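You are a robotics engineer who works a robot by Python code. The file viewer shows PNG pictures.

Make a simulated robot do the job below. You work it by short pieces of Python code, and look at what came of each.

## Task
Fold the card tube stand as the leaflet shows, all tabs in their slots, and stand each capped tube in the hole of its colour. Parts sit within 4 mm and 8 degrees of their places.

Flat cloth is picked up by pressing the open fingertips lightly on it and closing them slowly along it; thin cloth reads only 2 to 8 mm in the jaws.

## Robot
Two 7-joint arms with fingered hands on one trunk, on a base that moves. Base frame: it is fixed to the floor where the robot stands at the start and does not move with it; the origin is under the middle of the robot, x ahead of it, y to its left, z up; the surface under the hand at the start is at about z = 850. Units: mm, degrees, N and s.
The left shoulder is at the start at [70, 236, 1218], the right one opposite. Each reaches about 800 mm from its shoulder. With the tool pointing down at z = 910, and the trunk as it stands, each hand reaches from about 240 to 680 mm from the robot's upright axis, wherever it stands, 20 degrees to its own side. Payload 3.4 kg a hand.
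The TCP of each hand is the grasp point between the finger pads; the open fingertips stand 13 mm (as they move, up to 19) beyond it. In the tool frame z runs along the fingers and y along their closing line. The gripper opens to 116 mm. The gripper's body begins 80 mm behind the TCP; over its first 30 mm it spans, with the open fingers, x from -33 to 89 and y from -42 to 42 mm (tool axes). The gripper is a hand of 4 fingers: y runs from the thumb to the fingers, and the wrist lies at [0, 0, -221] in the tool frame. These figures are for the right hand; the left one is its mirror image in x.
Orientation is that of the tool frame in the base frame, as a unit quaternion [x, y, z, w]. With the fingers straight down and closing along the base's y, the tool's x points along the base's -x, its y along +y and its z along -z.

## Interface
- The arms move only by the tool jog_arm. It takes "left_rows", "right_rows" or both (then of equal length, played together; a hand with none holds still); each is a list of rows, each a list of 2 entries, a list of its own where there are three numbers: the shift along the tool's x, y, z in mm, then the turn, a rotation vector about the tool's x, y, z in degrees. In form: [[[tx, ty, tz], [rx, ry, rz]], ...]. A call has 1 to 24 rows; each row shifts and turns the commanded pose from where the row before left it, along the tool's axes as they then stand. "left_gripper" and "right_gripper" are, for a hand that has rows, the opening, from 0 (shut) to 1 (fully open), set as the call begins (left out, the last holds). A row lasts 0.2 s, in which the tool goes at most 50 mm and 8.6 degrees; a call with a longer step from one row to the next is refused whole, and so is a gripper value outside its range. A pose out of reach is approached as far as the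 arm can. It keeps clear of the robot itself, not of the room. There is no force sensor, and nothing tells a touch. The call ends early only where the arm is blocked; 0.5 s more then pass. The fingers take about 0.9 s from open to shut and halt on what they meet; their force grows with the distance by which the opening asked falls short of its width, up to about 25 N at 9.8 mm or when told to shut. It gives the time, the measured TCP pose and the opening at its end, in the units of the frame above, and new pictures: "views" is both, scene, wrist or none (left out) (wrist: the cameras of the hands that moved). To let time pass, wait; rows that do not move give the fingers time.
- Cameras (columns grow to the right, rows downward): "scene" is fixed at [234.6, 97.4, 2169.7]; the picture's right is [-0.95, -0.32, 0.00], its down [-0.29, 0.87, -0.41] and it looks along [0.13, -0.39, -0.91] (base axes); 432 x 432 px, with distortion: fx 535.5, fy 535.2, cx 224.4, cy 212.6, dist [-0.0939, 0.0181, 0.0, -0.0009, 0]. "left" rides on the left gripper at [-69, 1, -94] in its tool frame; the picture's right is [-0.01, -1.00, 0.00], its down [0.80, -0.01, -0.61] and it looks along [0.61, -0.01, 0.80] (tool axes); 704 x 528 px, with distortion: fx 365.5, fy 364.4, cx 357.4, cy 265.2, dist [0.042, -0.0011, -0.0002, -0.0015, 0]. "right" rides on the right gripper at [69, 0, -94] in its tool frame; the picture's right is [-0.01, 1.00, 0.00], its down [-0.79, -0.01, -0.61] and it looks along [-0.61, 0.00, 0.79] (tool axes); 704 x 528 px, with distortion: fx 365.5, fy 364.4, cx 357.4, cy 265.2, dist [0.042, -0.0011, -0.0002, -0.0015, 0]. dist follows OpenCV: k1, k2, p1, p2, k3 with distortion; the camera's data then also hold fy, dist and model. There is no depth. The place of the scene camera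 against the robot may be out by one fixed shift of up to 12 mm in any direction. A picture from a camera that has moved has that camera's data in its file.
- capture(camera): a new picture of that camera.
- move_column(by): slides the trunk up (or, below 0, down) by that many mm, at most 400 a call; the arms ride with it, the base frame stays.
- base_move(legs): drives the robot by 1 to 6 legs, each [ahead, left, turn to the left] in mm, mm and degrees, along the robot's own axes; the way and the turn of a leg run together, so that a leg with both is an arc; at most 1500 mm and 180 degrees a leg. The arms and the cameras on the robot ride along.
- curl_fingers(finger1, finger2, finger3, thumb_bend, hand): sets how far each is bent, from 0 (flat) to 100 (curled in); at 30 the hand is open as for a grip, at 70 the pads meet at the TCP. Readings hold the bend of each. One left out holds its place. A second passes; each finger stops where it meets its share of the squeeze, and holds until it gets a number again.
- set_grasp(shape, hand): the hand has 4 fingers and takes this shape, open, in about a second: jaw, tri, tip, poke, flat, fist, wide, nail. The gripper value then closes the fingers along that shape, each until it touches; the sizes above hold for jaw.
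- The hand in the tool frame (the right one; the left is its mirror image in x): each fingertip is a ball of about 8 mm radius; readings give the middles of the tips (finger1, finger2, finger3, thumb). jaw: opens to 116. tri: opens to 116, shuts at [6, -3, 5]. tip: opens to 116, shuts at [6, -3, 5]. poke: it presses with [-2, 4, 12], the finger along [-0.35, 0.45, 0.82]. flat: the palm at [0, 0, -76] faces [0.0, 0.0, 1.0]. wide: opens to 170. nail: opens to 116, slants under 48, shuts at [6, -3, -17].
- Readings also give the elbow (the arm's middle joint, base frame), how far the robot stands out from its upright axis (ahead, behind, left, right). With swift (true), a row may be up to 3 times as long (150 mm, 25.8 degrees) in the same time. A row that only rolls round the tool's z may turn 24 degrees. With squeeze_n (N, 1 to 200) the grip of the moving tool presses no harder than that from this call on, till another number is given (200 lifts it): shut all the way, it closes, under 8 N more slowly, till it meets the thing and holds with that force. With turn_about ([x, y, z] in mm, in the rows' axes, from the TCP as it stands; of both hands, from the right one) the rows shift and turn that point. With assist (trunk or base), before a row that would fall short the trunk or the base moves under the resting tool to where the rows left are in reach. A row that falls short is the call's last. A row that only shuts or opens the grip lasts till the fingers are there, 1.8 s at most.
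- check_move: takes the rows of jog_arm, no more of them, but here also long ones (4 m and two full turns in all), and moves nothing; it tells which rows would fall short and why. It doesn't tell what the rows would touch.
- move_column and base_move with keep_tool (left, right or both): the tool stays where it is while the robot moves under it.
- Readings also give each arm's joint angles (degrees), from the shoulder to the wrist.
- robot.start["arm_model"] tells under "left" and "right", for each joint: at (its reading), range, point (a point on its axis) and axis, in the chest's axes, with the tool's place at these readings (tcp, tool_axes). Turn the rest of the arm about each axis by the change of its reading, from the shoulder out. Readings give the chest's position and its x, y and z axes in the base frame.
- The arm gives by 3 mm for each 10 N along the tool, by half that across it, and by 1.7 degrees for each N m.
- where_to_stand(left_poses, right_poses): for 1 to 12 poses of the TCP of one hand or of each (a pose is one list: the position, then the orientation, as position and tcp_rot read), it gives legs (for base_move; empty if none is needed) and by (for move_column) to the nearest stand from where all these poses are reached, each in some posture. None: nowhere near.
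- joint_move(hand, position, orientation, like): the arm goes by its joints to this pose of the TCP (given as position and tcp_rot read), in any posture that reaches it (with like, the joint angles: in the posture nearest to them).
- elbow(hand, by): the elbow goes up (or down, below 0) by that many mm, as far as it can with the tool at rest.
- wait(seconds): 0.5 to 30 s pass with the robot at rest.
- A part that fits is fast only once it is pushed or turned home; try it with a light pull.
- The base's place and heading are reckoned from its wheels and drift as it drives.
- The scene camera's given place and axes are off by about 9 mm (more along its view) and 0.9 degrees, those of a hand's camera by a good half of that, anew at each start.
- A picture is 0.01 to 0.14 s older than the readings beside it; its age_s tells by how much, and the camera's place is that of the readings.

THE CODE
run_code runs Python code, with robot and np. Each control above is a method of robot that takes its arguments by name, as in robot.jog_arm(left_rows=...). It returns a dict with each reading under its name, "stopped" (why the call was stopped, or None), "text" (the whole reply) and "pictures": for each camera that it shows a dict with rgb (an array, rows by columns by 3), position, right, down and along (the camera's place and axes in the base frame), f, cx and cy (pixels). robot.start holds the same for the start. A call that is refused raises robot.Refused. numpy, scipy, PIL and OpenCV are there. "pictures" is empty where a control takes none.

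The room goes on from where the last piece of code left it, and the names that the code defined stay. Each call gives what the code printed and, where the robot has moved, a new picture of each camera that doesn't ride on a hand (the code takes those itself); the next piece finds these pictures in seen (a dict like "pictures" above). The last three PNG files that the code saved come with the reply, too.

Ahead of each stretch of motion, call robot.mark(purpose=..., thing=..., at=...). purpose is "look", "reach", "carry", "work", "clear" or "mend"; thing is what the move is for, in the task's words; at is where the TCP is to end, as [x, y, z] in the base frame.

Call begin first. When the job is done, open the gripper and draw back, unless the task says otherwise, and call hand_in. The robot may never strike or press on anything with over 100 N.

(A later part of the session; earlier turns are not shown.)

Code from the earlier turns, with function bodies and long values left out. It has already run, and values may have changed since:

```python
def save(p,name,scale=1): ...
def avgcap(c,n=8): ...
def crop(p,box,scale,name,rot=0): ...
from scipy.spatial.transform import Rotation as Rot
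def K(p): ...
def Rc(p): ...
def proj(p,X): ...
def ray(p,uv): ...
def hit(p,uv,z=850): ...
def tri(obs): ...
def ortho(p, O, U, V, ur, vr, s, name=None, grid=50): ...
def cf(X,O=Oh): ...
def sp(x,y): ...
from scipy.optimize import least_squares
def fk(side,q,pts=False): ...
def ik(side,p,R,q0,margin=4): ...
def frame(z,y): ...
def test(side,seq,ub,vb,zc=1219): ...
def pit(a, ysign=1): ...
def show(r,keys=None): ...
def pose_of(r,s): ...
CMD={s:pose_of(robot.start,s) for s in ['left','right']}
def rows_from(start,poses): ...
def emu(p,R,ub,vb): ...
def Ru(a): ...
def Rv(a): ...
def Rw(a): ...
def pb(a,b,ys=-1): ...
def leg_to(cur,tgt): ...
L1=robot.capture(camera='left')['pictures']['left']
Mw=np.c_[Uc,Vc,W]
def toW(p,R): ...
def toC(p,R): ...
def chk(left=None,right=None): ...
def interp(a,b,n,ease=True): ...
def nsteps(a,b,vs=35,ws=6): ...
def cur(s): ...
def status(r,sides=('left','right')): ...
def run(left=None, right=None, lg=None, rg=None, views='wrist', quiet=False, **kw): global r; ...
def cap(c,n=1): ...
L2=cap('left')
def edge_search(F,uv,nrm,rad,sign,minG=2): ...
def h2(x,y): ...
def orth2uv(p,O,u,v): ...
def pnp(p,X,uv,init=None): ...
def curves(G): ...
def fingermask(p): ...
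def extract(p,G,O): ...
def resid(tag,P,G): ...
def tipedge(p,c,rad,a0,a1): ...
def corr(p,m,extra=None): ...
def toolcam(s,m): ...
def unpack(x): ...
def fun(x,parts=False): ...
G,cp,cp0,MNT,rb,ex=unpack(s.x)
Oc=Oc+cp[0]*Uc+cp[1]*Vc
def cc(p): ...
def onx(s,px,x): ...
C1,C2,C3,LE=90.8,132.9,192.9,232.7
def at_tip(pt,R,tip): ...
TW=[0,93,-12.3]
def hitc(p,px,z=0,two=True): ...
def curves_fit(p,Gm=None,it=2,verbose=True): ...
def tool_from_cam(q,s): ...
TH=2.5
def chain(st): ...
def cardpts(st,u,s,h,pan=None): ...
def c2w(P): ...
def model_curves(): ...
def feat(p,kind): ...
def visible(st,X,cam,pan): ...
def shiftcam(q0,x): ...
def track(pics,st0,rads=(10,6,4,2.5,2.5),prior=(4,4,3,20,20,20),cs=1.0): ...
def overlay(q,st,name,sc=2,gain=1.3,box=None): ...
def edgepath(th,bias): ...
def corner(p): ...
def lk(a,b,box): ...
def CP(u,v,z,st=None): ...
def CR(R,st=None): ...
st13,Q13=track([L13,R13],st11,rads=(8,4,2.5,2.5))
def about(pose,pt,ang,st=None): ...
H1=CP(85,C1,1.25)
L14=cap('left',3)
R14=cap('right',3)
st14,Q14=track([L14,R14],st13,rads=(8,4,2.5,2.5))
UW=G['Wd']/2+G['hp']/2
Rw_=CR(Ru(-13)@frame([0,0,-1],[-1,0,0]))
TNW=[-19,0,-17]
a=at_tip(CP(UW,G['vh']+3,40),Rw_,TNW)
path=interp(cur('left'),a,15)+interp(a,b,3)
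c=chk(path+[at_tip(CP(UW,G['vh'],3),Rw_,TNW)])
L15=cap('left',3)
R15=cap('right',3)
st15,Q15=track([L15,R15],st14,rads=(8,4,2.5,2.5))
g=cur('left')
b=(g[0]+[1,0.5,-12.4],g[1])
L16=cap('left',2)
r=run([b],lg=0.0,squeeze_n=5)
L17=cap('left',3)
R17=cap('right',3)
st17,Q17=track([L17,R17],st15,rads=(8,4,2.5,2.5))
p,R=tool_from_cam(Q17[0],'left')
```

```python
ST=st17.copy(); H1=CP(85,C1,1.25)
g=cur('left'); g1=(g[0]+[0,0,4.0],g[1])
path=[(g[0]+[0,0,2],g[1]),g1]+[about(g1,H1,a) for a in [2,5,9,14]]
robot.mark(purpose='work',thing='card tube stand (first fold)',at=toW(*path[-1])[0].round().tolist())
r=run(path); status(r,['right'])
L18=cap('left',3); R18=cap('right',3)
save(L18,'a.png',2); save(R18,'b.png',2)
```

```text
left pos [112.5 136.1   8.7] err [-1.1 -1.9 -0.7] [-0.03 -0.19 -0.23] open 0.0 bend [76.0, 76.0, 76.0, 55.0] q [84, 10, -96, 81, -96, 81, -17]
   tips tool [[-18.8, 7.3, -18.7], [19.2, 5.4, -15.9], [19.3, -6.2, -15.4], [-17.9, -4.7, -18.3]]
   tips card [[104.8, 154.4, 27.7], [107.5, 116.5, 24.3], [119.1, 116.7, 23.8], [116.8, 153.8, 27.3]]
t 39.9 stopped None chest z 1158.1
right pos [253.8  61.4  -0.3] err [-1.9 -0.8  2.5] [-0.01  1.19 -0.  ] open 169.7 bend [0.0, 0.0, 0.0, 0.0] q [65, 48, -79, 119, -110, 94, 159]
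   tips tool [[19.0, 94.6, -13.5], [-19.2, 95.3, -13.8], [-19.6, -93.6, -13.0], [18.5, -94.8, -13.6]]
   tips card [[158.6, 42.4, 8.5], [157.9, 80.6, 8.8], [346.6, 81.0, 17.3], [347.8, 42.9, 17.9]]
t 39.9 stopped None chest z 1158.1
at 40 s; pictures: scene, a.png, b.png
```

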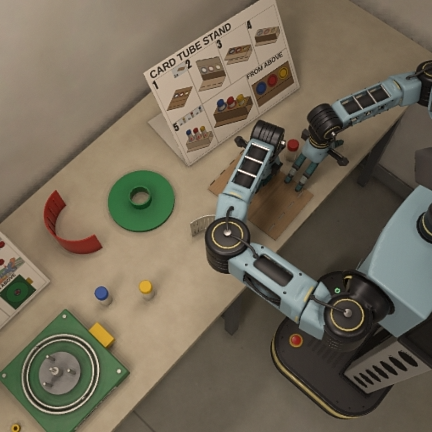

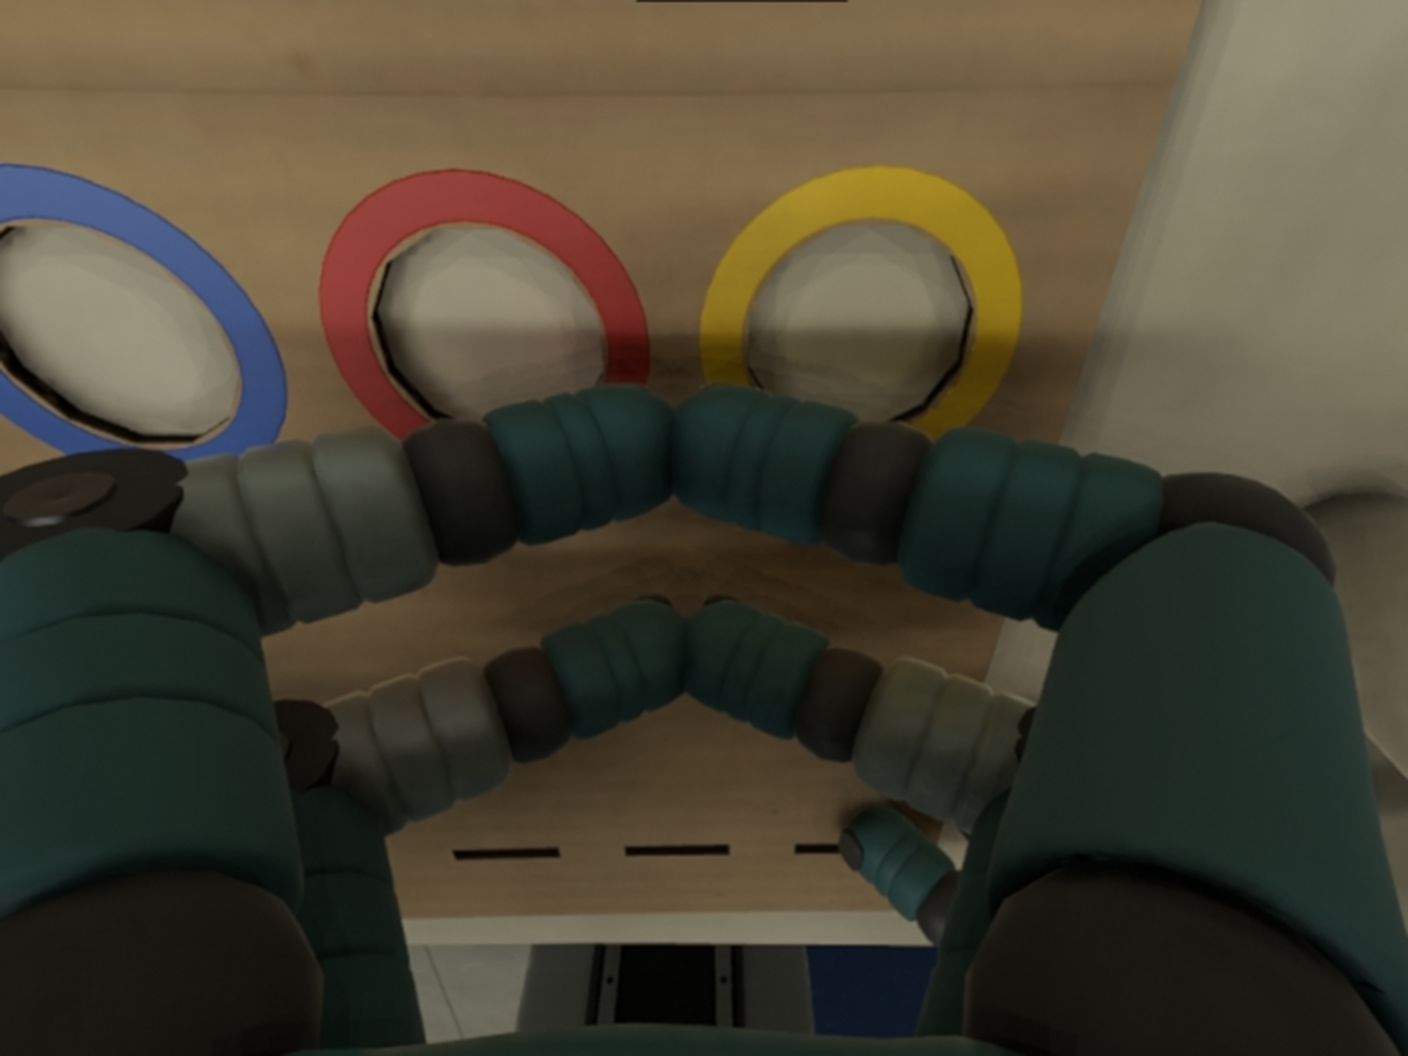

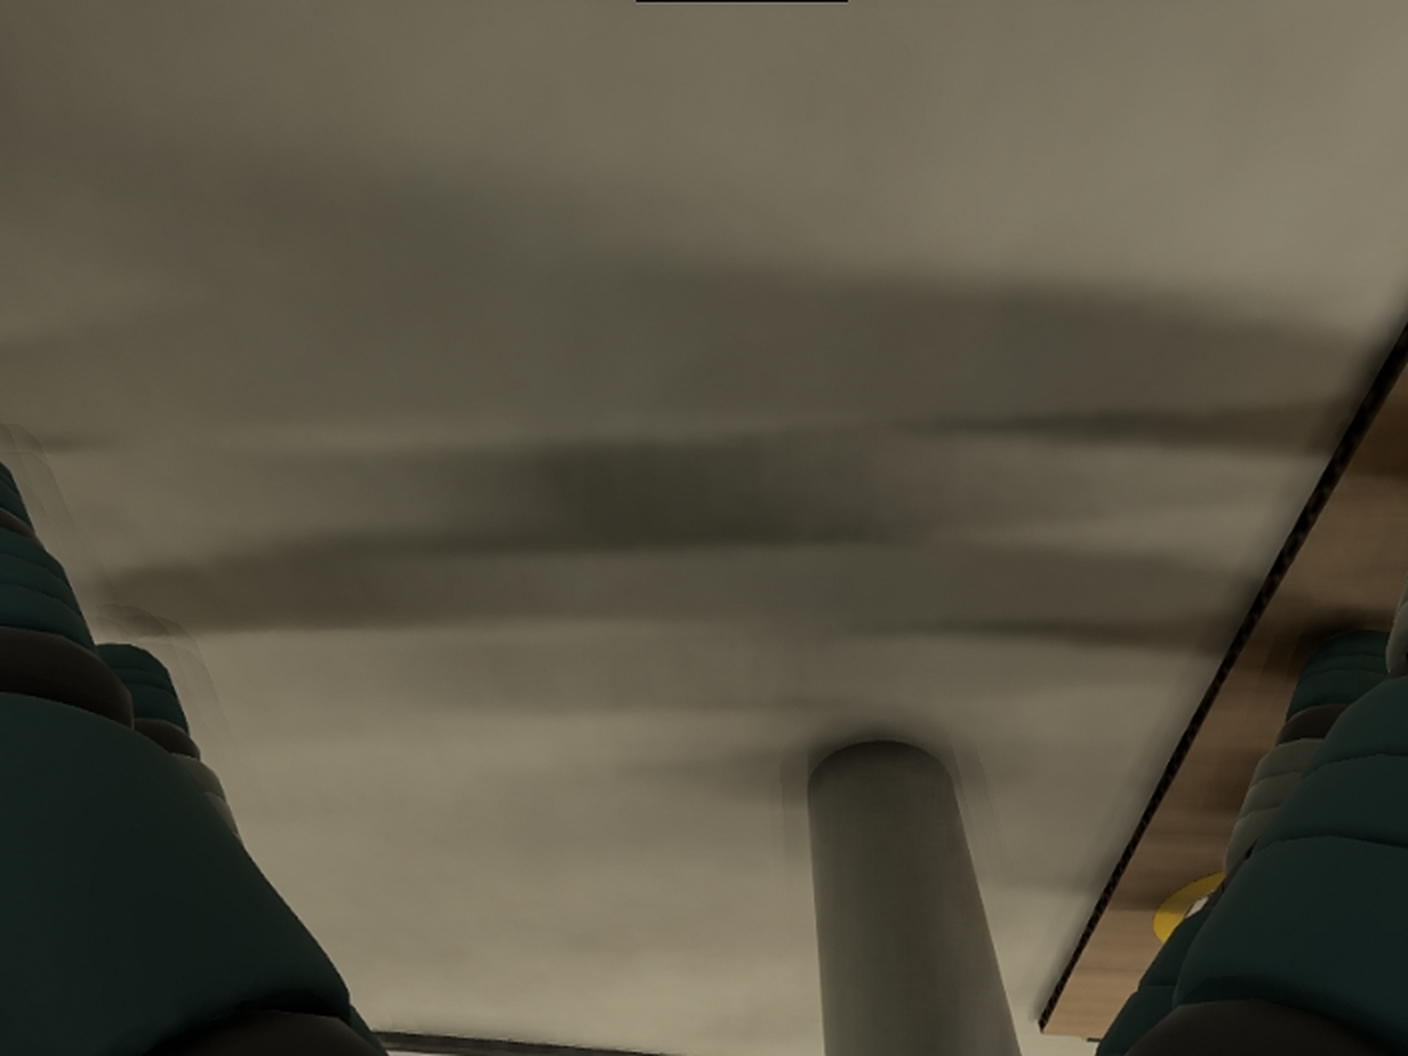

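```python
st18,Q18=track([L18,R18],st17,rads=(8,4,2.5,2.5)); ST=st18.copy()
for p,xs,y0 in [(L1,range(150,540,40),188),(L2,range(150,540,40),217),(L18,range(215,440,30),472)]:
    q=cc(p) if p is not L18 else Q18[0]
    uv=np.array([[x,y0] for x in xs],float); e,ok=edge_search(feat(p,'L'),uv,np.tile([0,1.],(len(uv),1)),8,-1,1)
    print(((hit(q,e[ok],Oc[2])-Oc)@Mw)[:,:2].round(1).tolist())
crop(L15,(180,390,460,430),5,'a.png')
print(cardpts(ST,[0,170,0,170,158,158],[0,0,LE,LE,44,82],0).round(1))
```

```text
state [ 3.4 -3.1  2.3  0.7 -0.3 -0. ] sd [0.8 0.9 0.1 0.2 0.3 0.4] n 224 inl 195 cams [[0.4, 0.7, -0.1, 0.3, 0.2, 0.0], [-0.4, -0.6, -0.9, 0.0, -0.1, 0.0]]
[[-83.0, -26.5], [-43.0, -26.2], [-2.4, -26.0], [38.6, -26.4], [80.1, -26.3], [121.8, -26.4], [163.6, -26.1], [205.5, -25.8], [247.3, -26.0], [288.8, -25.8]]
[[-57.3, -28.0], [-22.0, -27.4], [13.7, -26.4], [49.5, -28.0], [85.9, -27.9], [122.5, -28.1], [159.3, -27.7], [196.1, -27.3], [232.8, -27.2], [269.3, -27.1]]
[[39.9, -25.2], [57.0, -24.9], [74.1, -24.9], [91.4, -24.7], [108.8, -24.6], [126.4, -24.8], [143.9, -24.5], [161.5, -24.3]]
[[  5.9  -6.4   1.2]
 [175.7   0.4   1.2]
 [ -3.5 226.1   2.5]
 [166.4 232.9   2.5]
 [162.   43.9   1.2]
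 [160.4  81.8   1.2]]
at 40 s; pictures: a.png
```

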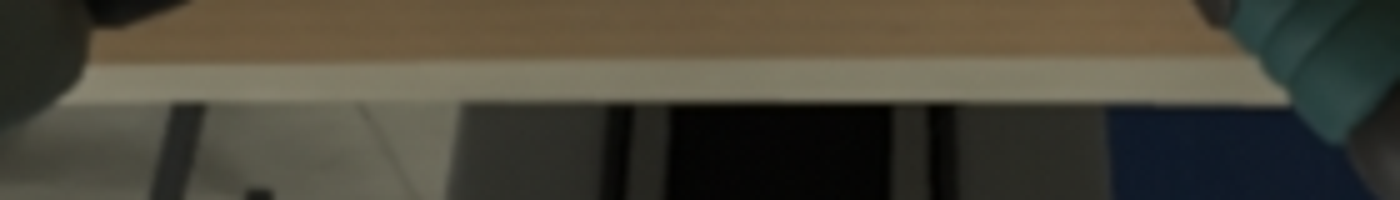

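```python
g=cur('right'); tipR=g[0]+g[1]@TW; print(tipR)
RhA=Rw(-2.1)@g[1]; rA=at_tip(tipR+[0,-87.5,0.5],RhA,TW)
Rl=pit(-20,-1); TF=[0,-31,-17]
l1=at_tip((106,172,40),Rl,TF); l2=at_tip((106,163,24),Rl,TF)
c0=cur('left'); up=(c0[0]+[0,0,14],c0[1])
Lp=interp(c0,l1,16); Lp=[(p+[0,0,12*np.sin(np.pi*min(1,(i+1)/16))],R) for i,(p,R) in enumerate(Lp)]+interp(l1,l2,2)
print('lowest tip',min(min((p+R@np.array([x,y,-17]))[2] for x in(-19,19) for y in(-31,31)) for p,R in Lp))
Rp=interp(g,rA,14)
c=chk(Lp,Rp+[Rp[-1]]*4)
EDGE=np.array([160,-26.3,0.])
def aboutU(pose,pt,ang): return (pt+Ru(ang)@(pose[0]-pt),Ru(ang)@pose[1])
c=chk([l1,l2],[rA,aboutU(rA,EDGE,13)])
```

```text
[162.   62.2   3. ]
lowest tip 24.0
every row is in reach
left fingertips at the last pose, as now bent (base frame): [[358.0, -523.0, 887.0], [343.0, -558.0, 885.0], [353.0, -562.0, 881.0], [368.0, -528.0, 883.0]]
right fingertips at the last pose, as now bent (base frame): [[172.0, -520.0, 855.0], [206.0, -537.0, 855.0], [126.0, -707.0, 867.0], [92.0, -692.0, 868.0]]
right hand would fall short: row 2 (row 2: joint 4, 7 at its end (1 is at the shoulder); short by 1.0 mm and 3.0 degrees; the last pose is in reach with the trunk moved by 50.0 mm; with assist the robot looks for a place from which the rows are in reach)
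left fingertips at the last pose, as now bent (base frame): [[358.0, -523.0, 887.0], [343.0, -558.0, 885.0], [353.0, -562.0, 881.0], [368.0, -528.0, 883.0]]
right fingertips at the last pose, as now bent (base frame): [[171.0, -520.0, 851.0], [205.0, -536.0, 860.0], [122.0, -706.0, 870.0], [89.0, -691.0, 862.0]]
at 40 s; pictures: scene
```

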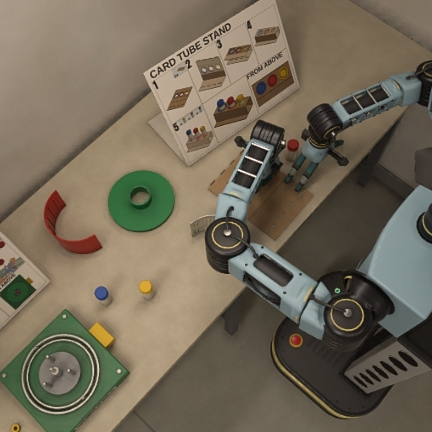

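```python
c=robot.check_move(right_rows=rows_from(CMD['right'],[toW(*x) for x in [rA,aboutU(rA,EDGE,9.5)]])); print(c['text'].split('\n')[0])
robot.mark(purpose='work',thing='card tube stand (draw it over the table edge to tip up its far end)',at=toW(*rA)[0].round().tolist())
r=run(Lp,Rp,lg=46/116)
L19=cap('left',3); R19=cap('right',3)
save(L19,'a.png',2); save(R19,'b.png',2)
st19,Q19=track([L19,R19],[3.2,-86,0.3,0.5,0,0],rads=(14,10,6,4,2.5,2.5))
```

```text
every row is in reach
left pos [106.4 128.   19.1] err [ 0.4 -0.   0.5] [ 0.09  0.11 -0.28] open 45.6 bend [58.0, 58.0, 58.0, 48.0] q [81, 3, -92, 58, -80, 95, 55]
   tips tool [[-18.7, 28.4, -14.3], [19.2, 28.4, -14.0], [18.9, -27.8, -13.8], [-18.7, -28.6, -13.4]]
   tips card [[87.6, 106.3, 42.3], [125.5, 106.0, 41.9], [125.5, 158.8, 22.6], [87.9, 159.6, 22.0]]
right pos [254.1 -28.3  -1.8] err [-1.5  0.4  0.5] [-0.1   1.03 -0.36] open 169.7 bend [0.0, 0.0, 0.0, 0.0] q [53, 54, -74, 138, -116, 98, 172]
   tips tool [[19.1, 96.8, -15.6], [-19.2, 94.7, -15.3], [-19.6, -93.6, -13.0], [18.5, -94.8, -13.6]]
   tips card [[155.8, -43.2, 8.8], [159.6, -5.0, 8.5], [347.6, -12.7, 16.0], [347.1, -50.8, 16.7]]
t 44.1 stopped None chest z 1158.2
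state [  3.6 -86.8   1.7   0.6  -0.3   0.4] sd [0.8 0.9 0.1 0.2 0.2 0.3] n 174 inl 167 cams [[-0.5, 0.3, -0.4, -0.1, -0.1, 0.0], [0.5, -0.2, -0.9, -0.1, -0.1, -0.0]]
at 44 s; pictures: scene, a.png, b.png
```

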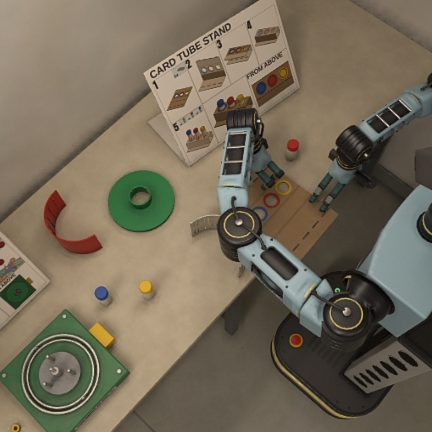

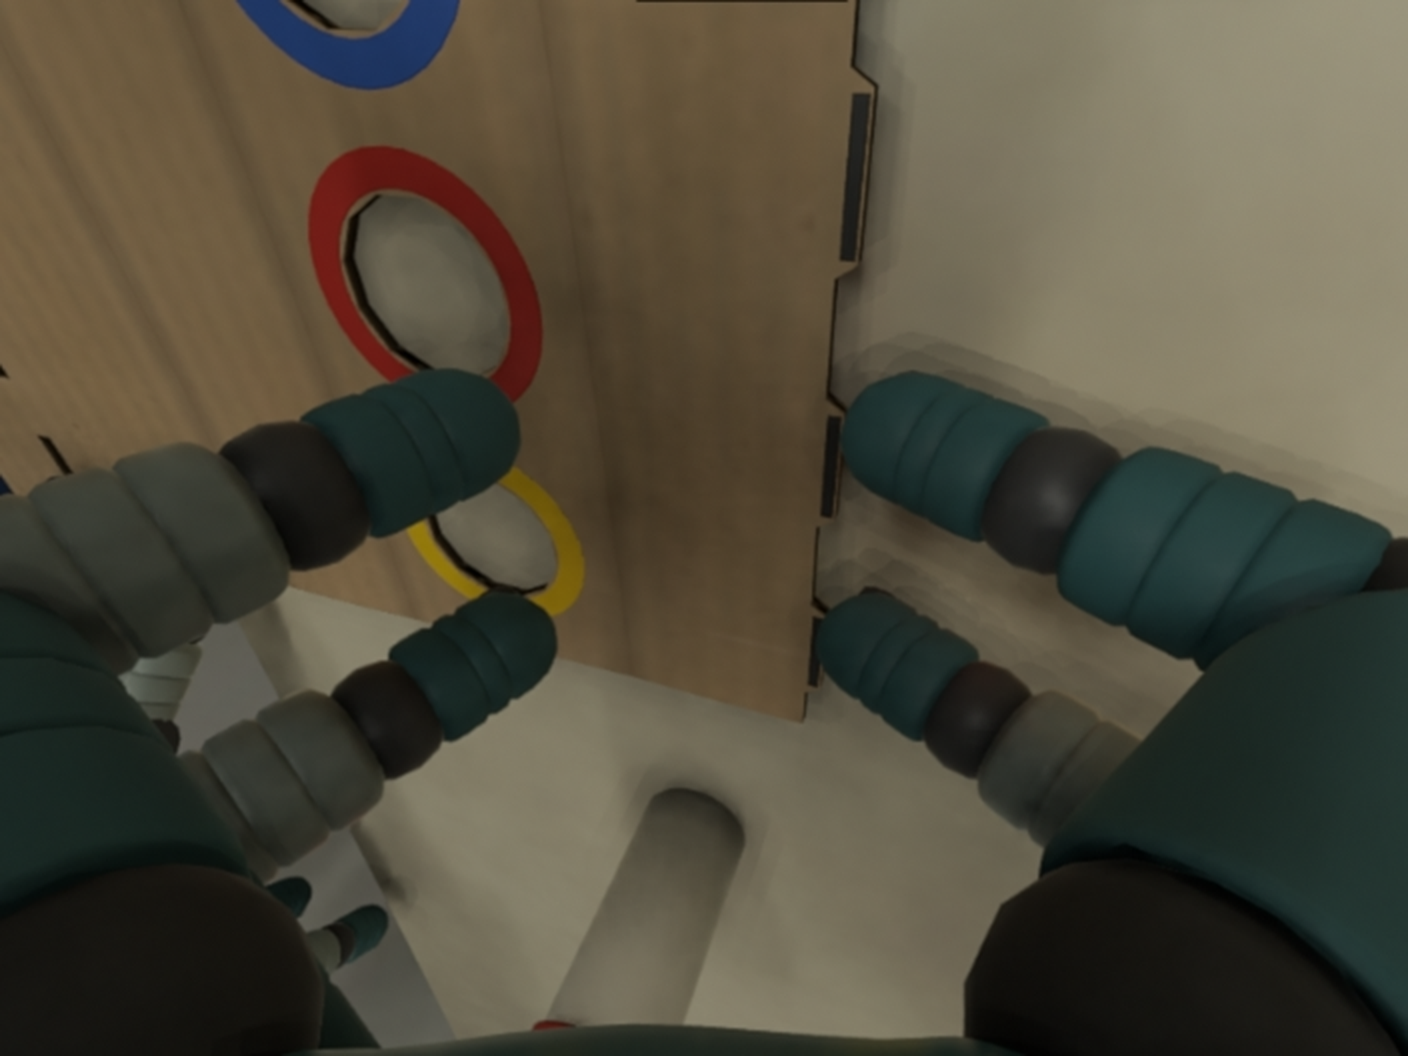

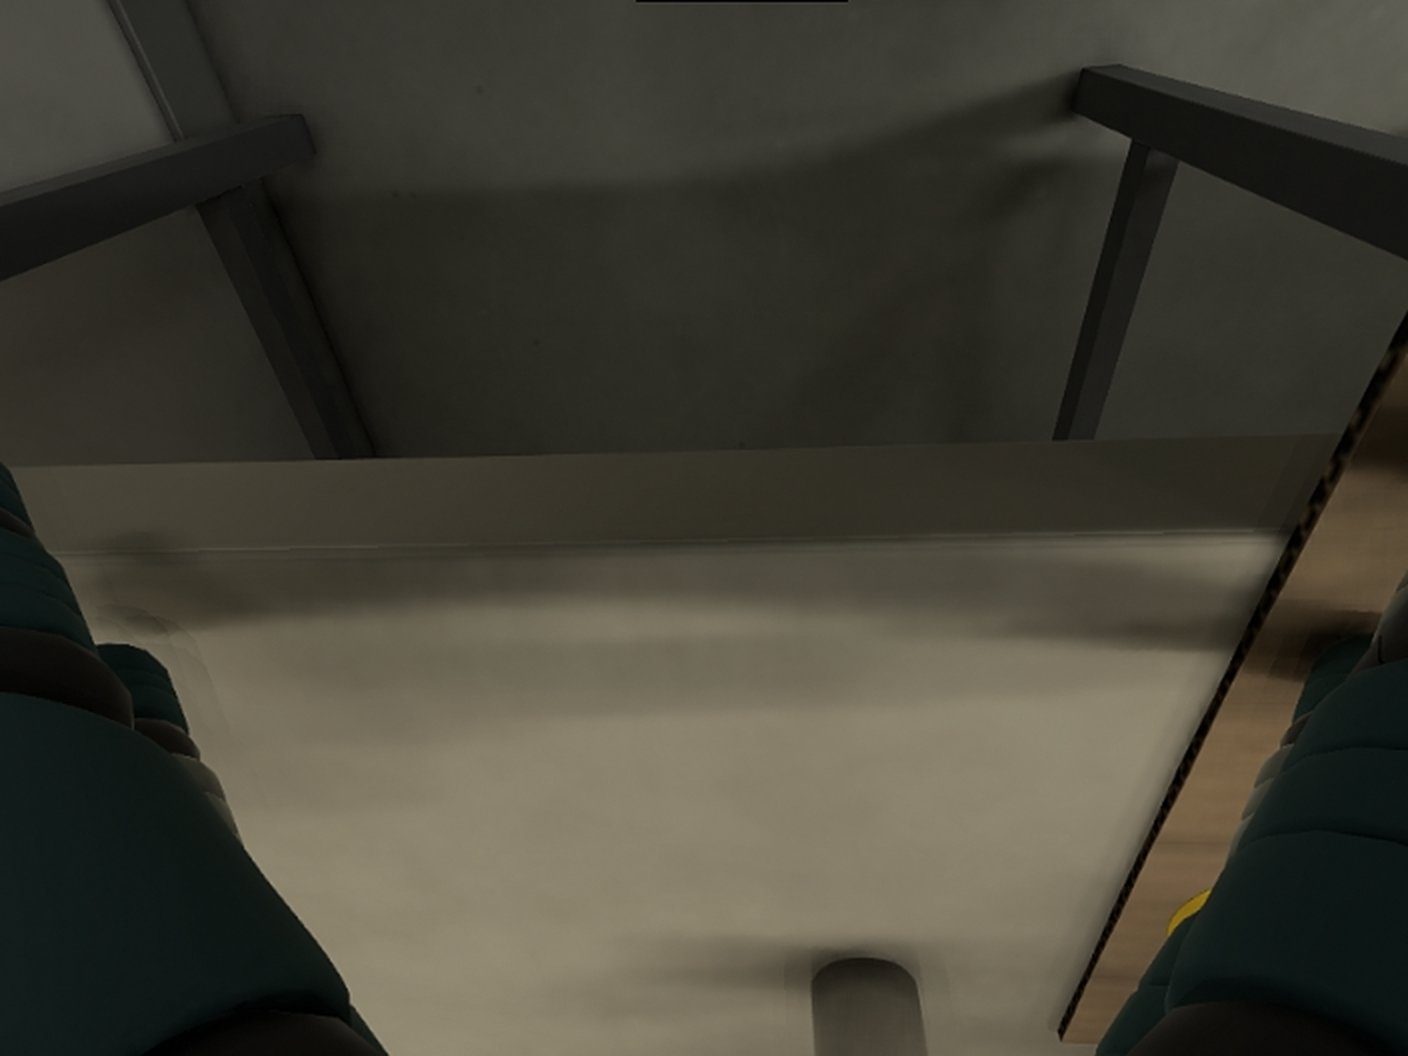

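```python
ST=st19.copy()
g=cur('right')
for ang in [9,10.5,12]:
    path=[aboutU(g,EDGE,ang*t) for t in (0.15,0.4,0.7,0.9,1)]
    c=robot.check_move(right_rows=rows_from(CMD['right'],[toW(*x) for x in path])); print(ang,c['text'].split('\n')[0])
print(hitc(R19,(1250,531),0),hitc(R19,(200,549),0))
```

```text
9 every row is in reach
10.5 every row is in reach
12 every row is in reach
[177.9 -27.4   0. ] [336.5 -26.6   0. ]
at 44 s; pictures: scene
```

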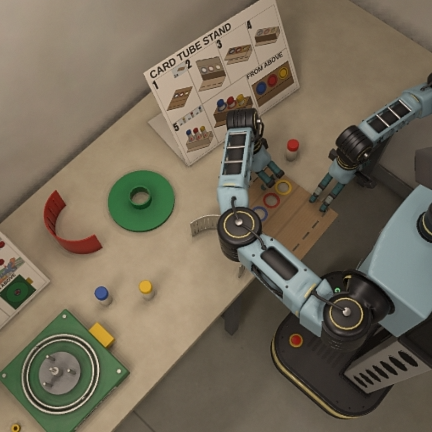

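```python
EDGE=np.array([160,-26.6,0.]); gflat=cur('right')
path=[aboutU(gflat,EDGE,11*t) for t in (0.12,0.35,0.62,0.87,1)]
robot.mark(purpose='work',thing='card tube stand (tip up its far end)',at=toW(*path[-1])[0].round().tolist())
r=run(None,path)
L20=cap('left',3); R20=cap('right',3)
save(L20,'a.png',2); save(R20,'b.png',2)
```

```text
right pos [253.  -28.7   1.1] err [-2.6 -0.4  3.7] [-0.47  1.44  0.5 ] open 169.3 bend [0.0, 0.0, 0.0, 0.0] q [40, 54, -67, 145, -133, 102, 172]
   tips tool [[18.9, 95.0, -13.7], [-19.1, 93.2, -12.9], [-19.6, -93.6, -13.0], [18.5, -94.8, -13.6]]
   tips card [[156.9, -45.9, 7.6], [160.0, -8.5, 13.8], [346.5, -15.5, 20.9], [346.5, -53.1, 14.6]]
t 45.8 stopped None chest z 1159.1
at 46 s; pictures: scene, a.png, b.png
```

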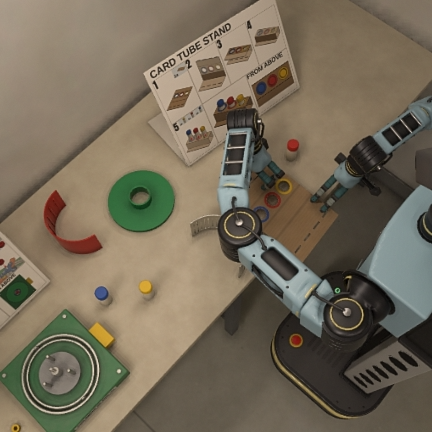

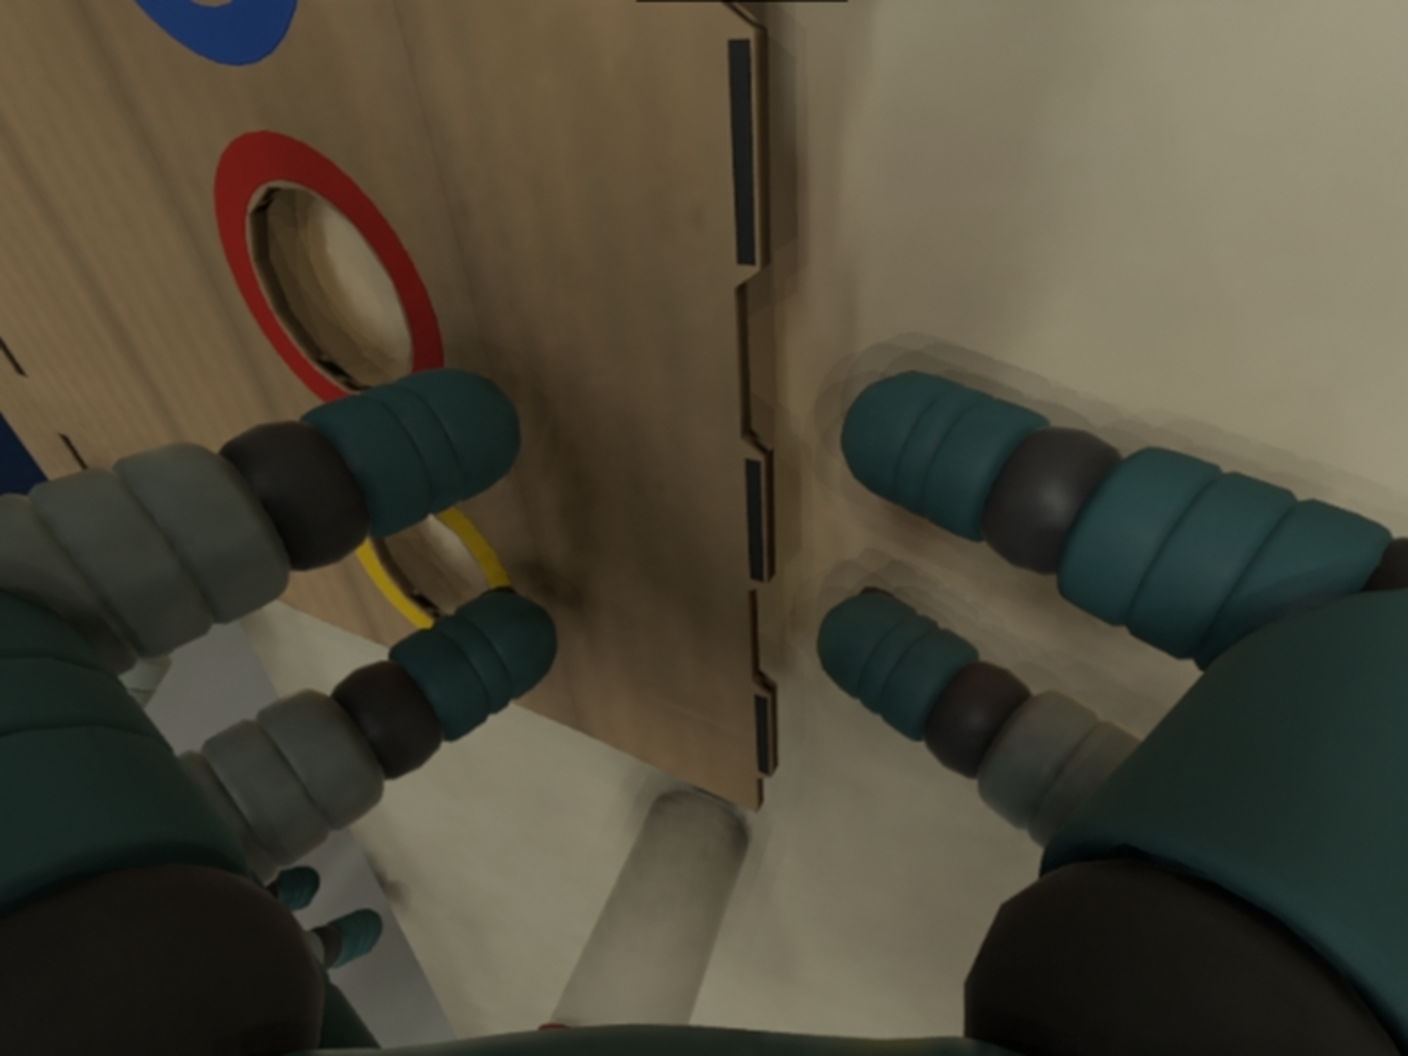

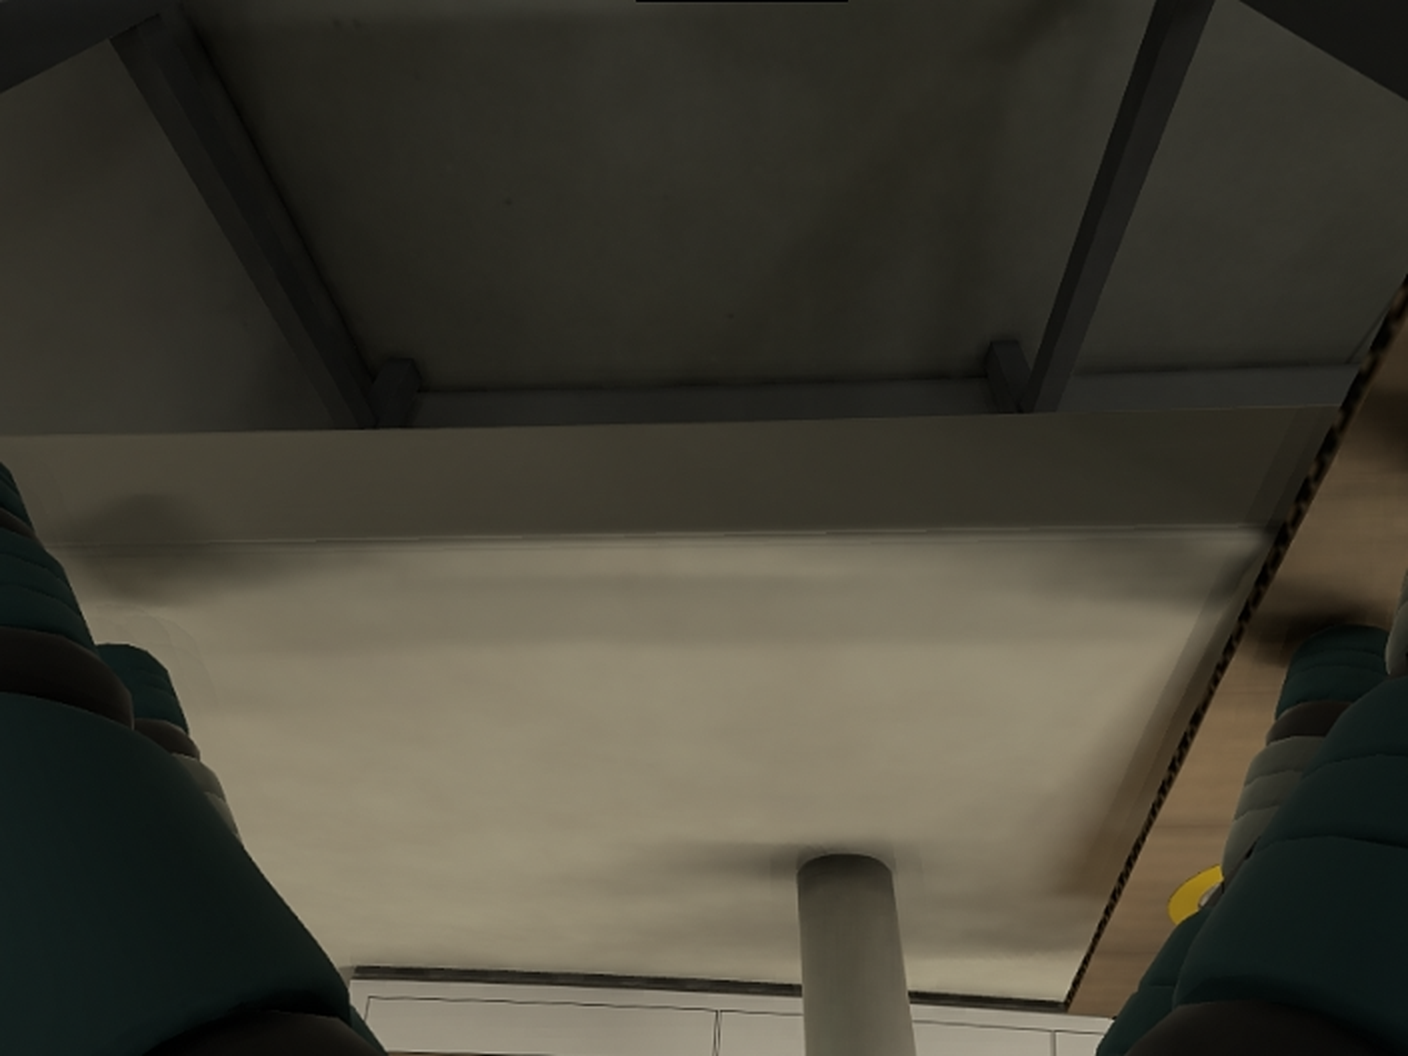

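```python
_cardpts0=cardpts
def cardpts(st,u,s,h,pan=None):
    P=_cardpts0(st,u,s,h,pan)
    if len(st)>6: P=(P-EDGE)@Ru(st[6]).T+EDGE
    return P
import inspect,re
def track(pics,st0,rads=(10,6,4,2.5,2.5),prior=(4,4,3,20,20,20,10),cs=1.0,quiet=False):
    st=np.array(st0,float); m=len(st); prior=np.array(prior)[:m]; xs=np.zeros((len(pics),6)); Q=[cc(p) for p in pics]; FM=[fingermask(p) for p in pics]; MC=model_curves()
    for rad in rads:
        obs=[]
        for j,p in enumerate(pics):
            q=shiftcam(Q[j],xs[j]); cam=Mw.T@(q['position']-Oc); F={k:feat(p,k) for k in('brown','G','yel')}
            for P,N,kind,sg,pan,nomask in MC:
                nrm=cardpts(st,0,P[0,1],1,pan)-cardpts(st,0,P[0,1],0,pan); X=cardpts(st,P[:,0],P[:,1],0,pan); f=(cam-X)@nrm/np.linalg.norm(cam-X,axis=1)
                h=np.sign(f.mean())*TH/2; X=cardpts(st,P[:,0],P[:,1],h,pan); uv=proj(q,c2w(X))
                tt=proj(q,c2w(cardpts(st,P[:,0]-.1*N[:,1],P[:,1]+.1*N[:,0],h,pan)))-uv; nn=proj(q,c2w(cardpts(st,P[:,0]+.1*N[:,0],P[:,1]+.1*N[:,1],h,pan)))-uv
                n=np.c_[-tt[:,1],tt[:,0]]; n/=np.linalg.norm(n,axis=1,keepdims=True)+1e-12; n*=np.sign((n*nn).sum(1))[:,None]
                e,ok=edge_search(F[kind],uv,n,rad,sg,2.0); ok&=visible(st,X,cam,pan)&(np.abs(f)>.1)
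                if not nomask: ii=np.clip(np.nan_to_num(e).round().astype(int),0,[703,527]); ok&=~FM[j][ii[:,1],ii[:,0]]
                if ok.any(): obs.append((j,P[ok],h,pan,e[ok],n[ok]))
        def f(x):
            rr=[]; qs=[shiftcam(Q[j],x[m+6*j:m+6+6*j]) for j in range(len(pics))]
            for j,P,h,pan,e,n in obs: rr.append(((proj(qs[j],c2w(cardpts(x[:m],P[:,0],P[:,1],h,pan)))-e)*n).sum(1))
            rr=np.concatenate(rr); c=max(rad/5,.5); rr=np.sign(rr)*np.sqrt(np.log1p((rr/c)**2))
            return np.r_[rr,(x[:m]-st0)/prior,(x[m:].reshape(-1,6)/(cs*np.array([1,1,1,.15,.15,.15]))).ravel()]
        s=least_squares(f,np.r_[st,xs.ravel()],max_nfev=20); st=s.x[:m]; xs=s.x[m:].reshape(-1,6)
    sd=np.sqrt(np.diag(np.linalg.inv(s.jac.T@s.jac)))[:m]; n_=sum(len(o[1]) for o in obs)
    if not quiet: print('state',st.round(1),'sd',sd.round(1),'n',n_,'inl',(np.abs(s.fun[:n_])<1).sum(),'cams',xs.round(1).tolist())
    return st,[shiftcam(Q[j],xs[j]) for j in range(len(pics))]
def tipsvis(q,s='left'):
    p,R=tool_from_cam(q,s); return (p+np.array(r[s+'_fingertips'])@R.T).round(1)
st20,Q20=track([L20,R20],np.r_[st19,9.],rads=(20,12,8,4,2.5,2.5)); print(tipsvis(Q20[0])); print(cardpts(st20,[87,125,87],[LE,LE,170],0).round(1))
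overlay(Q20[0],st20,'a.png')
```

```text
state [  3.9 -89.3   4.    0.4  -0.3  -0.3   9.1] sd [0.8 0.9 0.1 0.3 0.2 0.2 0.2] n 168 inl 143 cams [[-0.1, 0.7, -0.3, -0.0, -0.2, -0.0], [0.0, -0.2, -1.4, -0.0, -0.1, 0.0]]
[[ 86.5 106.7  40.2]
 [124.4 106.4  39.9]
 [124.3 159.2  20.6]
 [ 86.7 160.   20. ]]
[[ 78.8 140.8  28.4]
 [116.7 143.4  28.8]
 [ 83.2  79.   18.6]]
at 46 s; pictures: a.png
```

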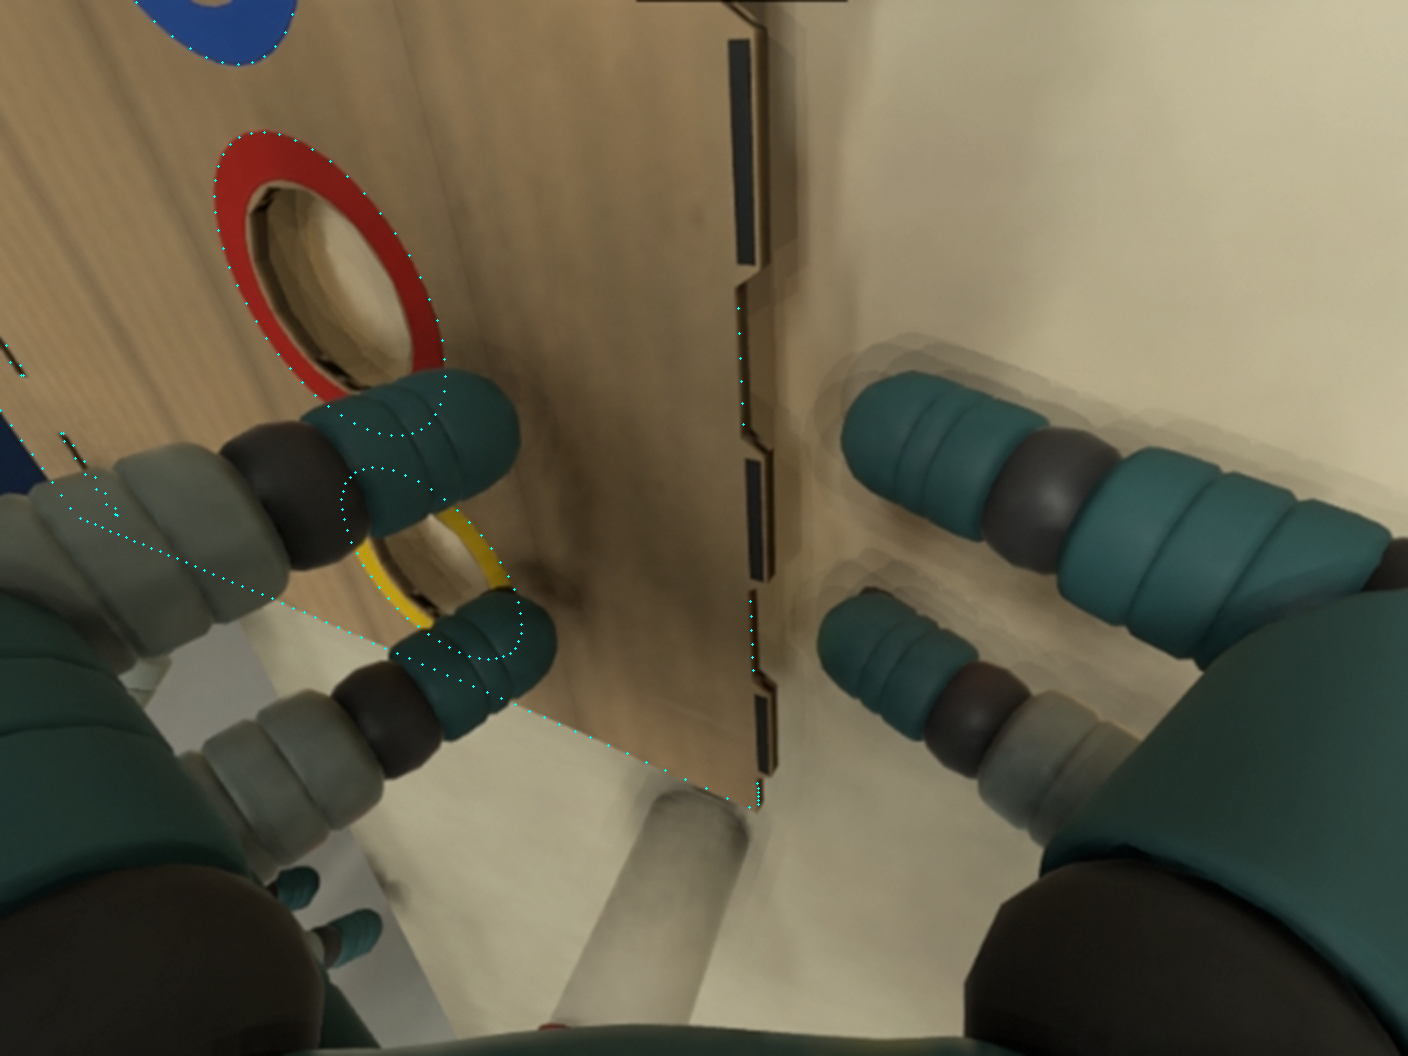

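```python
TF=[0,-28.3,-13.8]
c0=cur('left'); tipc=c0[0]+c0[1]@TF; print('cmd far tip',tipc)
off=tipc-np.array([105.5,159.6,20.3]); print(off)
Rl=Rw(4)@pit(-24,-1)
h1=at_tip(np.array([102,152,13.5])+off,Rl,TF); h2_=at_tip(np.array([102,135.5,12.5])+off,Rl,TF)
robot.mark(purpose='reach',thing='card tube stand (under the tab edge)',at=toW(*h2_)[0].round().tolist())
r=run(interp(c0,h1,2)+interp(h1,h2_,3))
L21=cap('left',3); R21=cap('right',3)
st21,Q21=track([L21,R21],st20,rads=(12,8,4,2.5,2.5)); print(tipsvis(Q21[0])); print(cardpts(st21,[91,129,91],[LE,LE,170],0).round(1))
overlay(Q21[0],st21,'a.png')
```

```text
cmd far tip [106.         159.36836547  21.916438  ]
[ 0.5        -0.23163453  1.616438  ]
left pos [104.3 103.8  12.2] err [-0.4 -0.  -0.8] [ 0.05  0.11 -0.29] open 45.6 bend [58.0, 58.0, 58.0, 48.0] q [79, 6, -92, 63, -77, 94, 61]
   tips tool [[-18.7, 28.4, -14.3], [19.2, 28.4, -14.0], [18.9, -27.8, -13.8], [-18.7, -28.6, -13.4]]
   tips card [[87.0, 82.5, 36.8], [124.8, 84.9, 36.5], [121.1, 136.0, 13.5], [83.6, 134.1, 12.9]]
t 47.3 stopped None chest z 1159.1
state [  4.  -89.    4.    0.4  -0.3   0.1   9.9] sd [0.8 0.9 0.1 0.2 0.2 0.2 0.2] n 194 inl 170 cams [[-0.2, 0.7, 0.5, -0.1, -0.1, 0.1], [0.2, -0.5, -1.5, -0.0, -0.1, -0.0]]
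[[ 86.2  83.7  36.6]
 [124.1  86.1  36.3]
 [120.3 137.3  13.4]
 [ 82.8 135.4  12.7]]
[[ 82.9 140.8  31.1]
 [120.8 143.4  31.5]
 [ 87.3  79.2  20.1]]
at 47 s; pictures: scene, a.png
```

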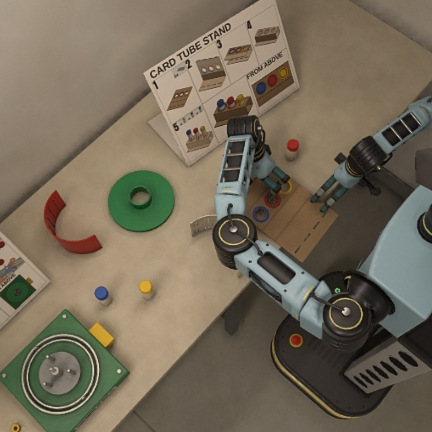

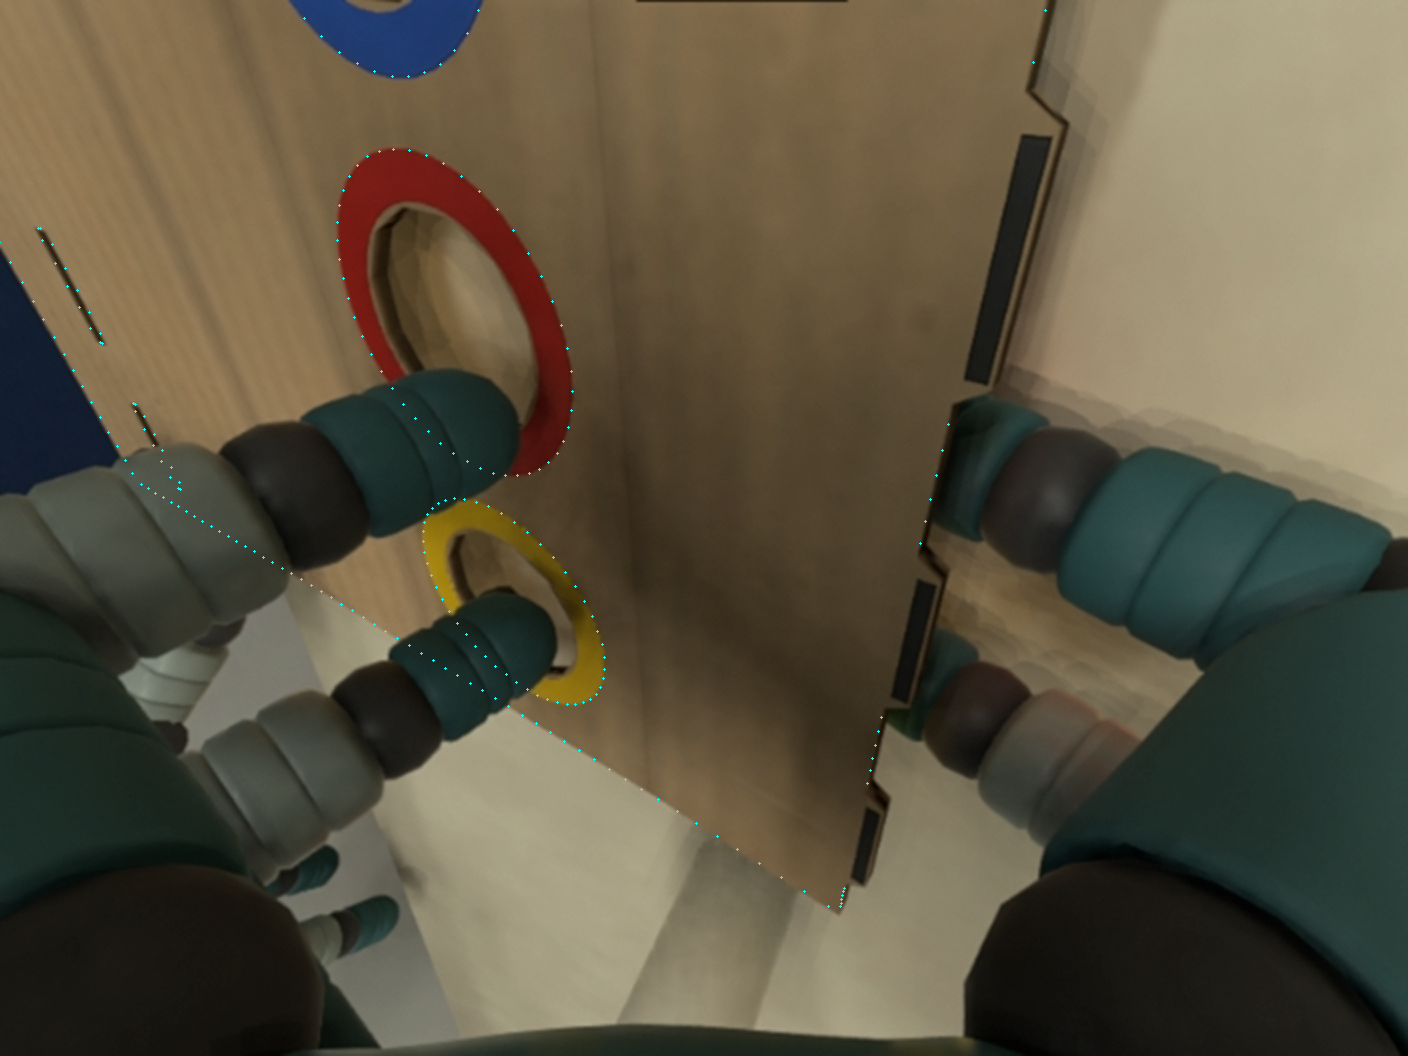

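```python
ST=st21[:6].copy(); ST[3:]=0
off=np.array([0.3,-0.6,0.8])
def hook(th,ov,lean,st,u=108,h=-9.4):
    s_=st.copy(); s_[3:]=[th,0,0]
    return at_tip(cardpts(s_,u,LE-ov,h,3)+off,Rw(st[2])@pit(-lean,-1),TF)
Lp=[hook(*a,ST,h=h) for a,h in [((11.5,9,24),-15),((12,10,24),-12.5),((13.5,11,24),-11),((16,12,22),-10),((20,13,19),-9.4),((25,14,15),-9.4),((30,15,10),-9.4),((33,15,7),-9.4)]]
for p,R in Lp: print((p+R@TF).round(1),(p+R@[0,28.4,-14]).round(1))
Rp=[aboutU(gflat,EDGE,11*t) for t in (0.87,0.62,0.35,0.12,0)]
robot.mark(purpose='work',thing='card tube stand (first fold)',at=toW(*Lp[-1])[0].round().tolist())
r=run(Lp,Rp)
L22=cap('left',3); R22=cap('right',3)
st22,Q22=track([L22,R22],np.r_[ST[:3],33,0,0,0],rads=(20,12,8,4,2.5,2.5)); print(tipsvis(Q22[0])); print(cardpts(st22,[91,129,91],[LE,LE,170],0).round(1))
overlay(Q22[0],st22,'a.png'); overlay(Q22[1],st22,'b.png')
```

```text
[100.8 135.6  13.8] [104.4  84.   37.1]
[100.9 134.   17.2] [104.5  82.4  40.5]
[101.  132.2  21.9] [104.6  80.7  45.2]
[101.2 130.   28.2] [104.8  77.7  49.7]
[101.4 126.7  37.3] [105.1  73.3  56. ]
[101.7 122.3  47.6] [105.5  67.7  62.5]
[102.1 117.   57.4] [106.   61.4  67.4]
[102.3 114.   63.3] [106.2  57.9  70.4]
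left pos [104.7  81.6  52. ] err [ 0.3 -2.7 -1. ] [ 0.1  -0.01 -0.05] open 45.7 bend [58.0, 58.0, 58.0, 48.0] q [88, 15, -94, 91, -86, 87, 80]
   tips tool [[-18.7, 28.4, -14.3], [19.2, 28.4, -14.0], [18.9, -27.8, -13.8], [-18.7, -28.6, -13.4]]
   tips card [[87.8, 53.9, 69.6], [125.6, 56.5, 69.3], [121.5, 112.1, 62.4], [83.9, 110.2, 61.9]]
right pos [252.7 -30.1   1.5] err [-2.8 -1.4  3.8] [0.62 1.41 0.25] open 169.8 bend [0.0, 0.0, 0.0, 0.0] q [42, 51, -63, 138, -120, 104, 169]
   tips tool [[18.9, 94.2, -13.2], [-19.5, 95.1, -15.4], [-19.6, -93.6, -13.0], [18.5, -94.8, -13.6]]
   tips card [[157.5, -46.0, 10.3], [157.7, -7.6, 12.8], [346.2, -13.7, 18.9], [346.2, -51.8, 19.2]]
t 49.7 stopped None chest z 1158.7
state [  2.8 -92.1   5.2  15.4   8.8   1.9   9.4] sd [0.8 0.9 0.1 0.4 0.3 0.3 0.2] n 168 inl 154 cams [[-0.8, -0.6, 0.2, -0.1, 0.0, -0.1], [0.8, 0.7, 0.1, 0.0, -0.0, -0.0]]
[[ 85.6  56.   69.6]
 [123.4  58.5  69.2]
 [119.3 114.1  62.2]
 [ 81.7 112.3  61.8]]
[[ 79.1 118.6  79.4]
 [116.9 122.   79.9]
 [ 84.2  67.4  43.6]]
at 50 s; pictures: scene, a.png, b.png
```

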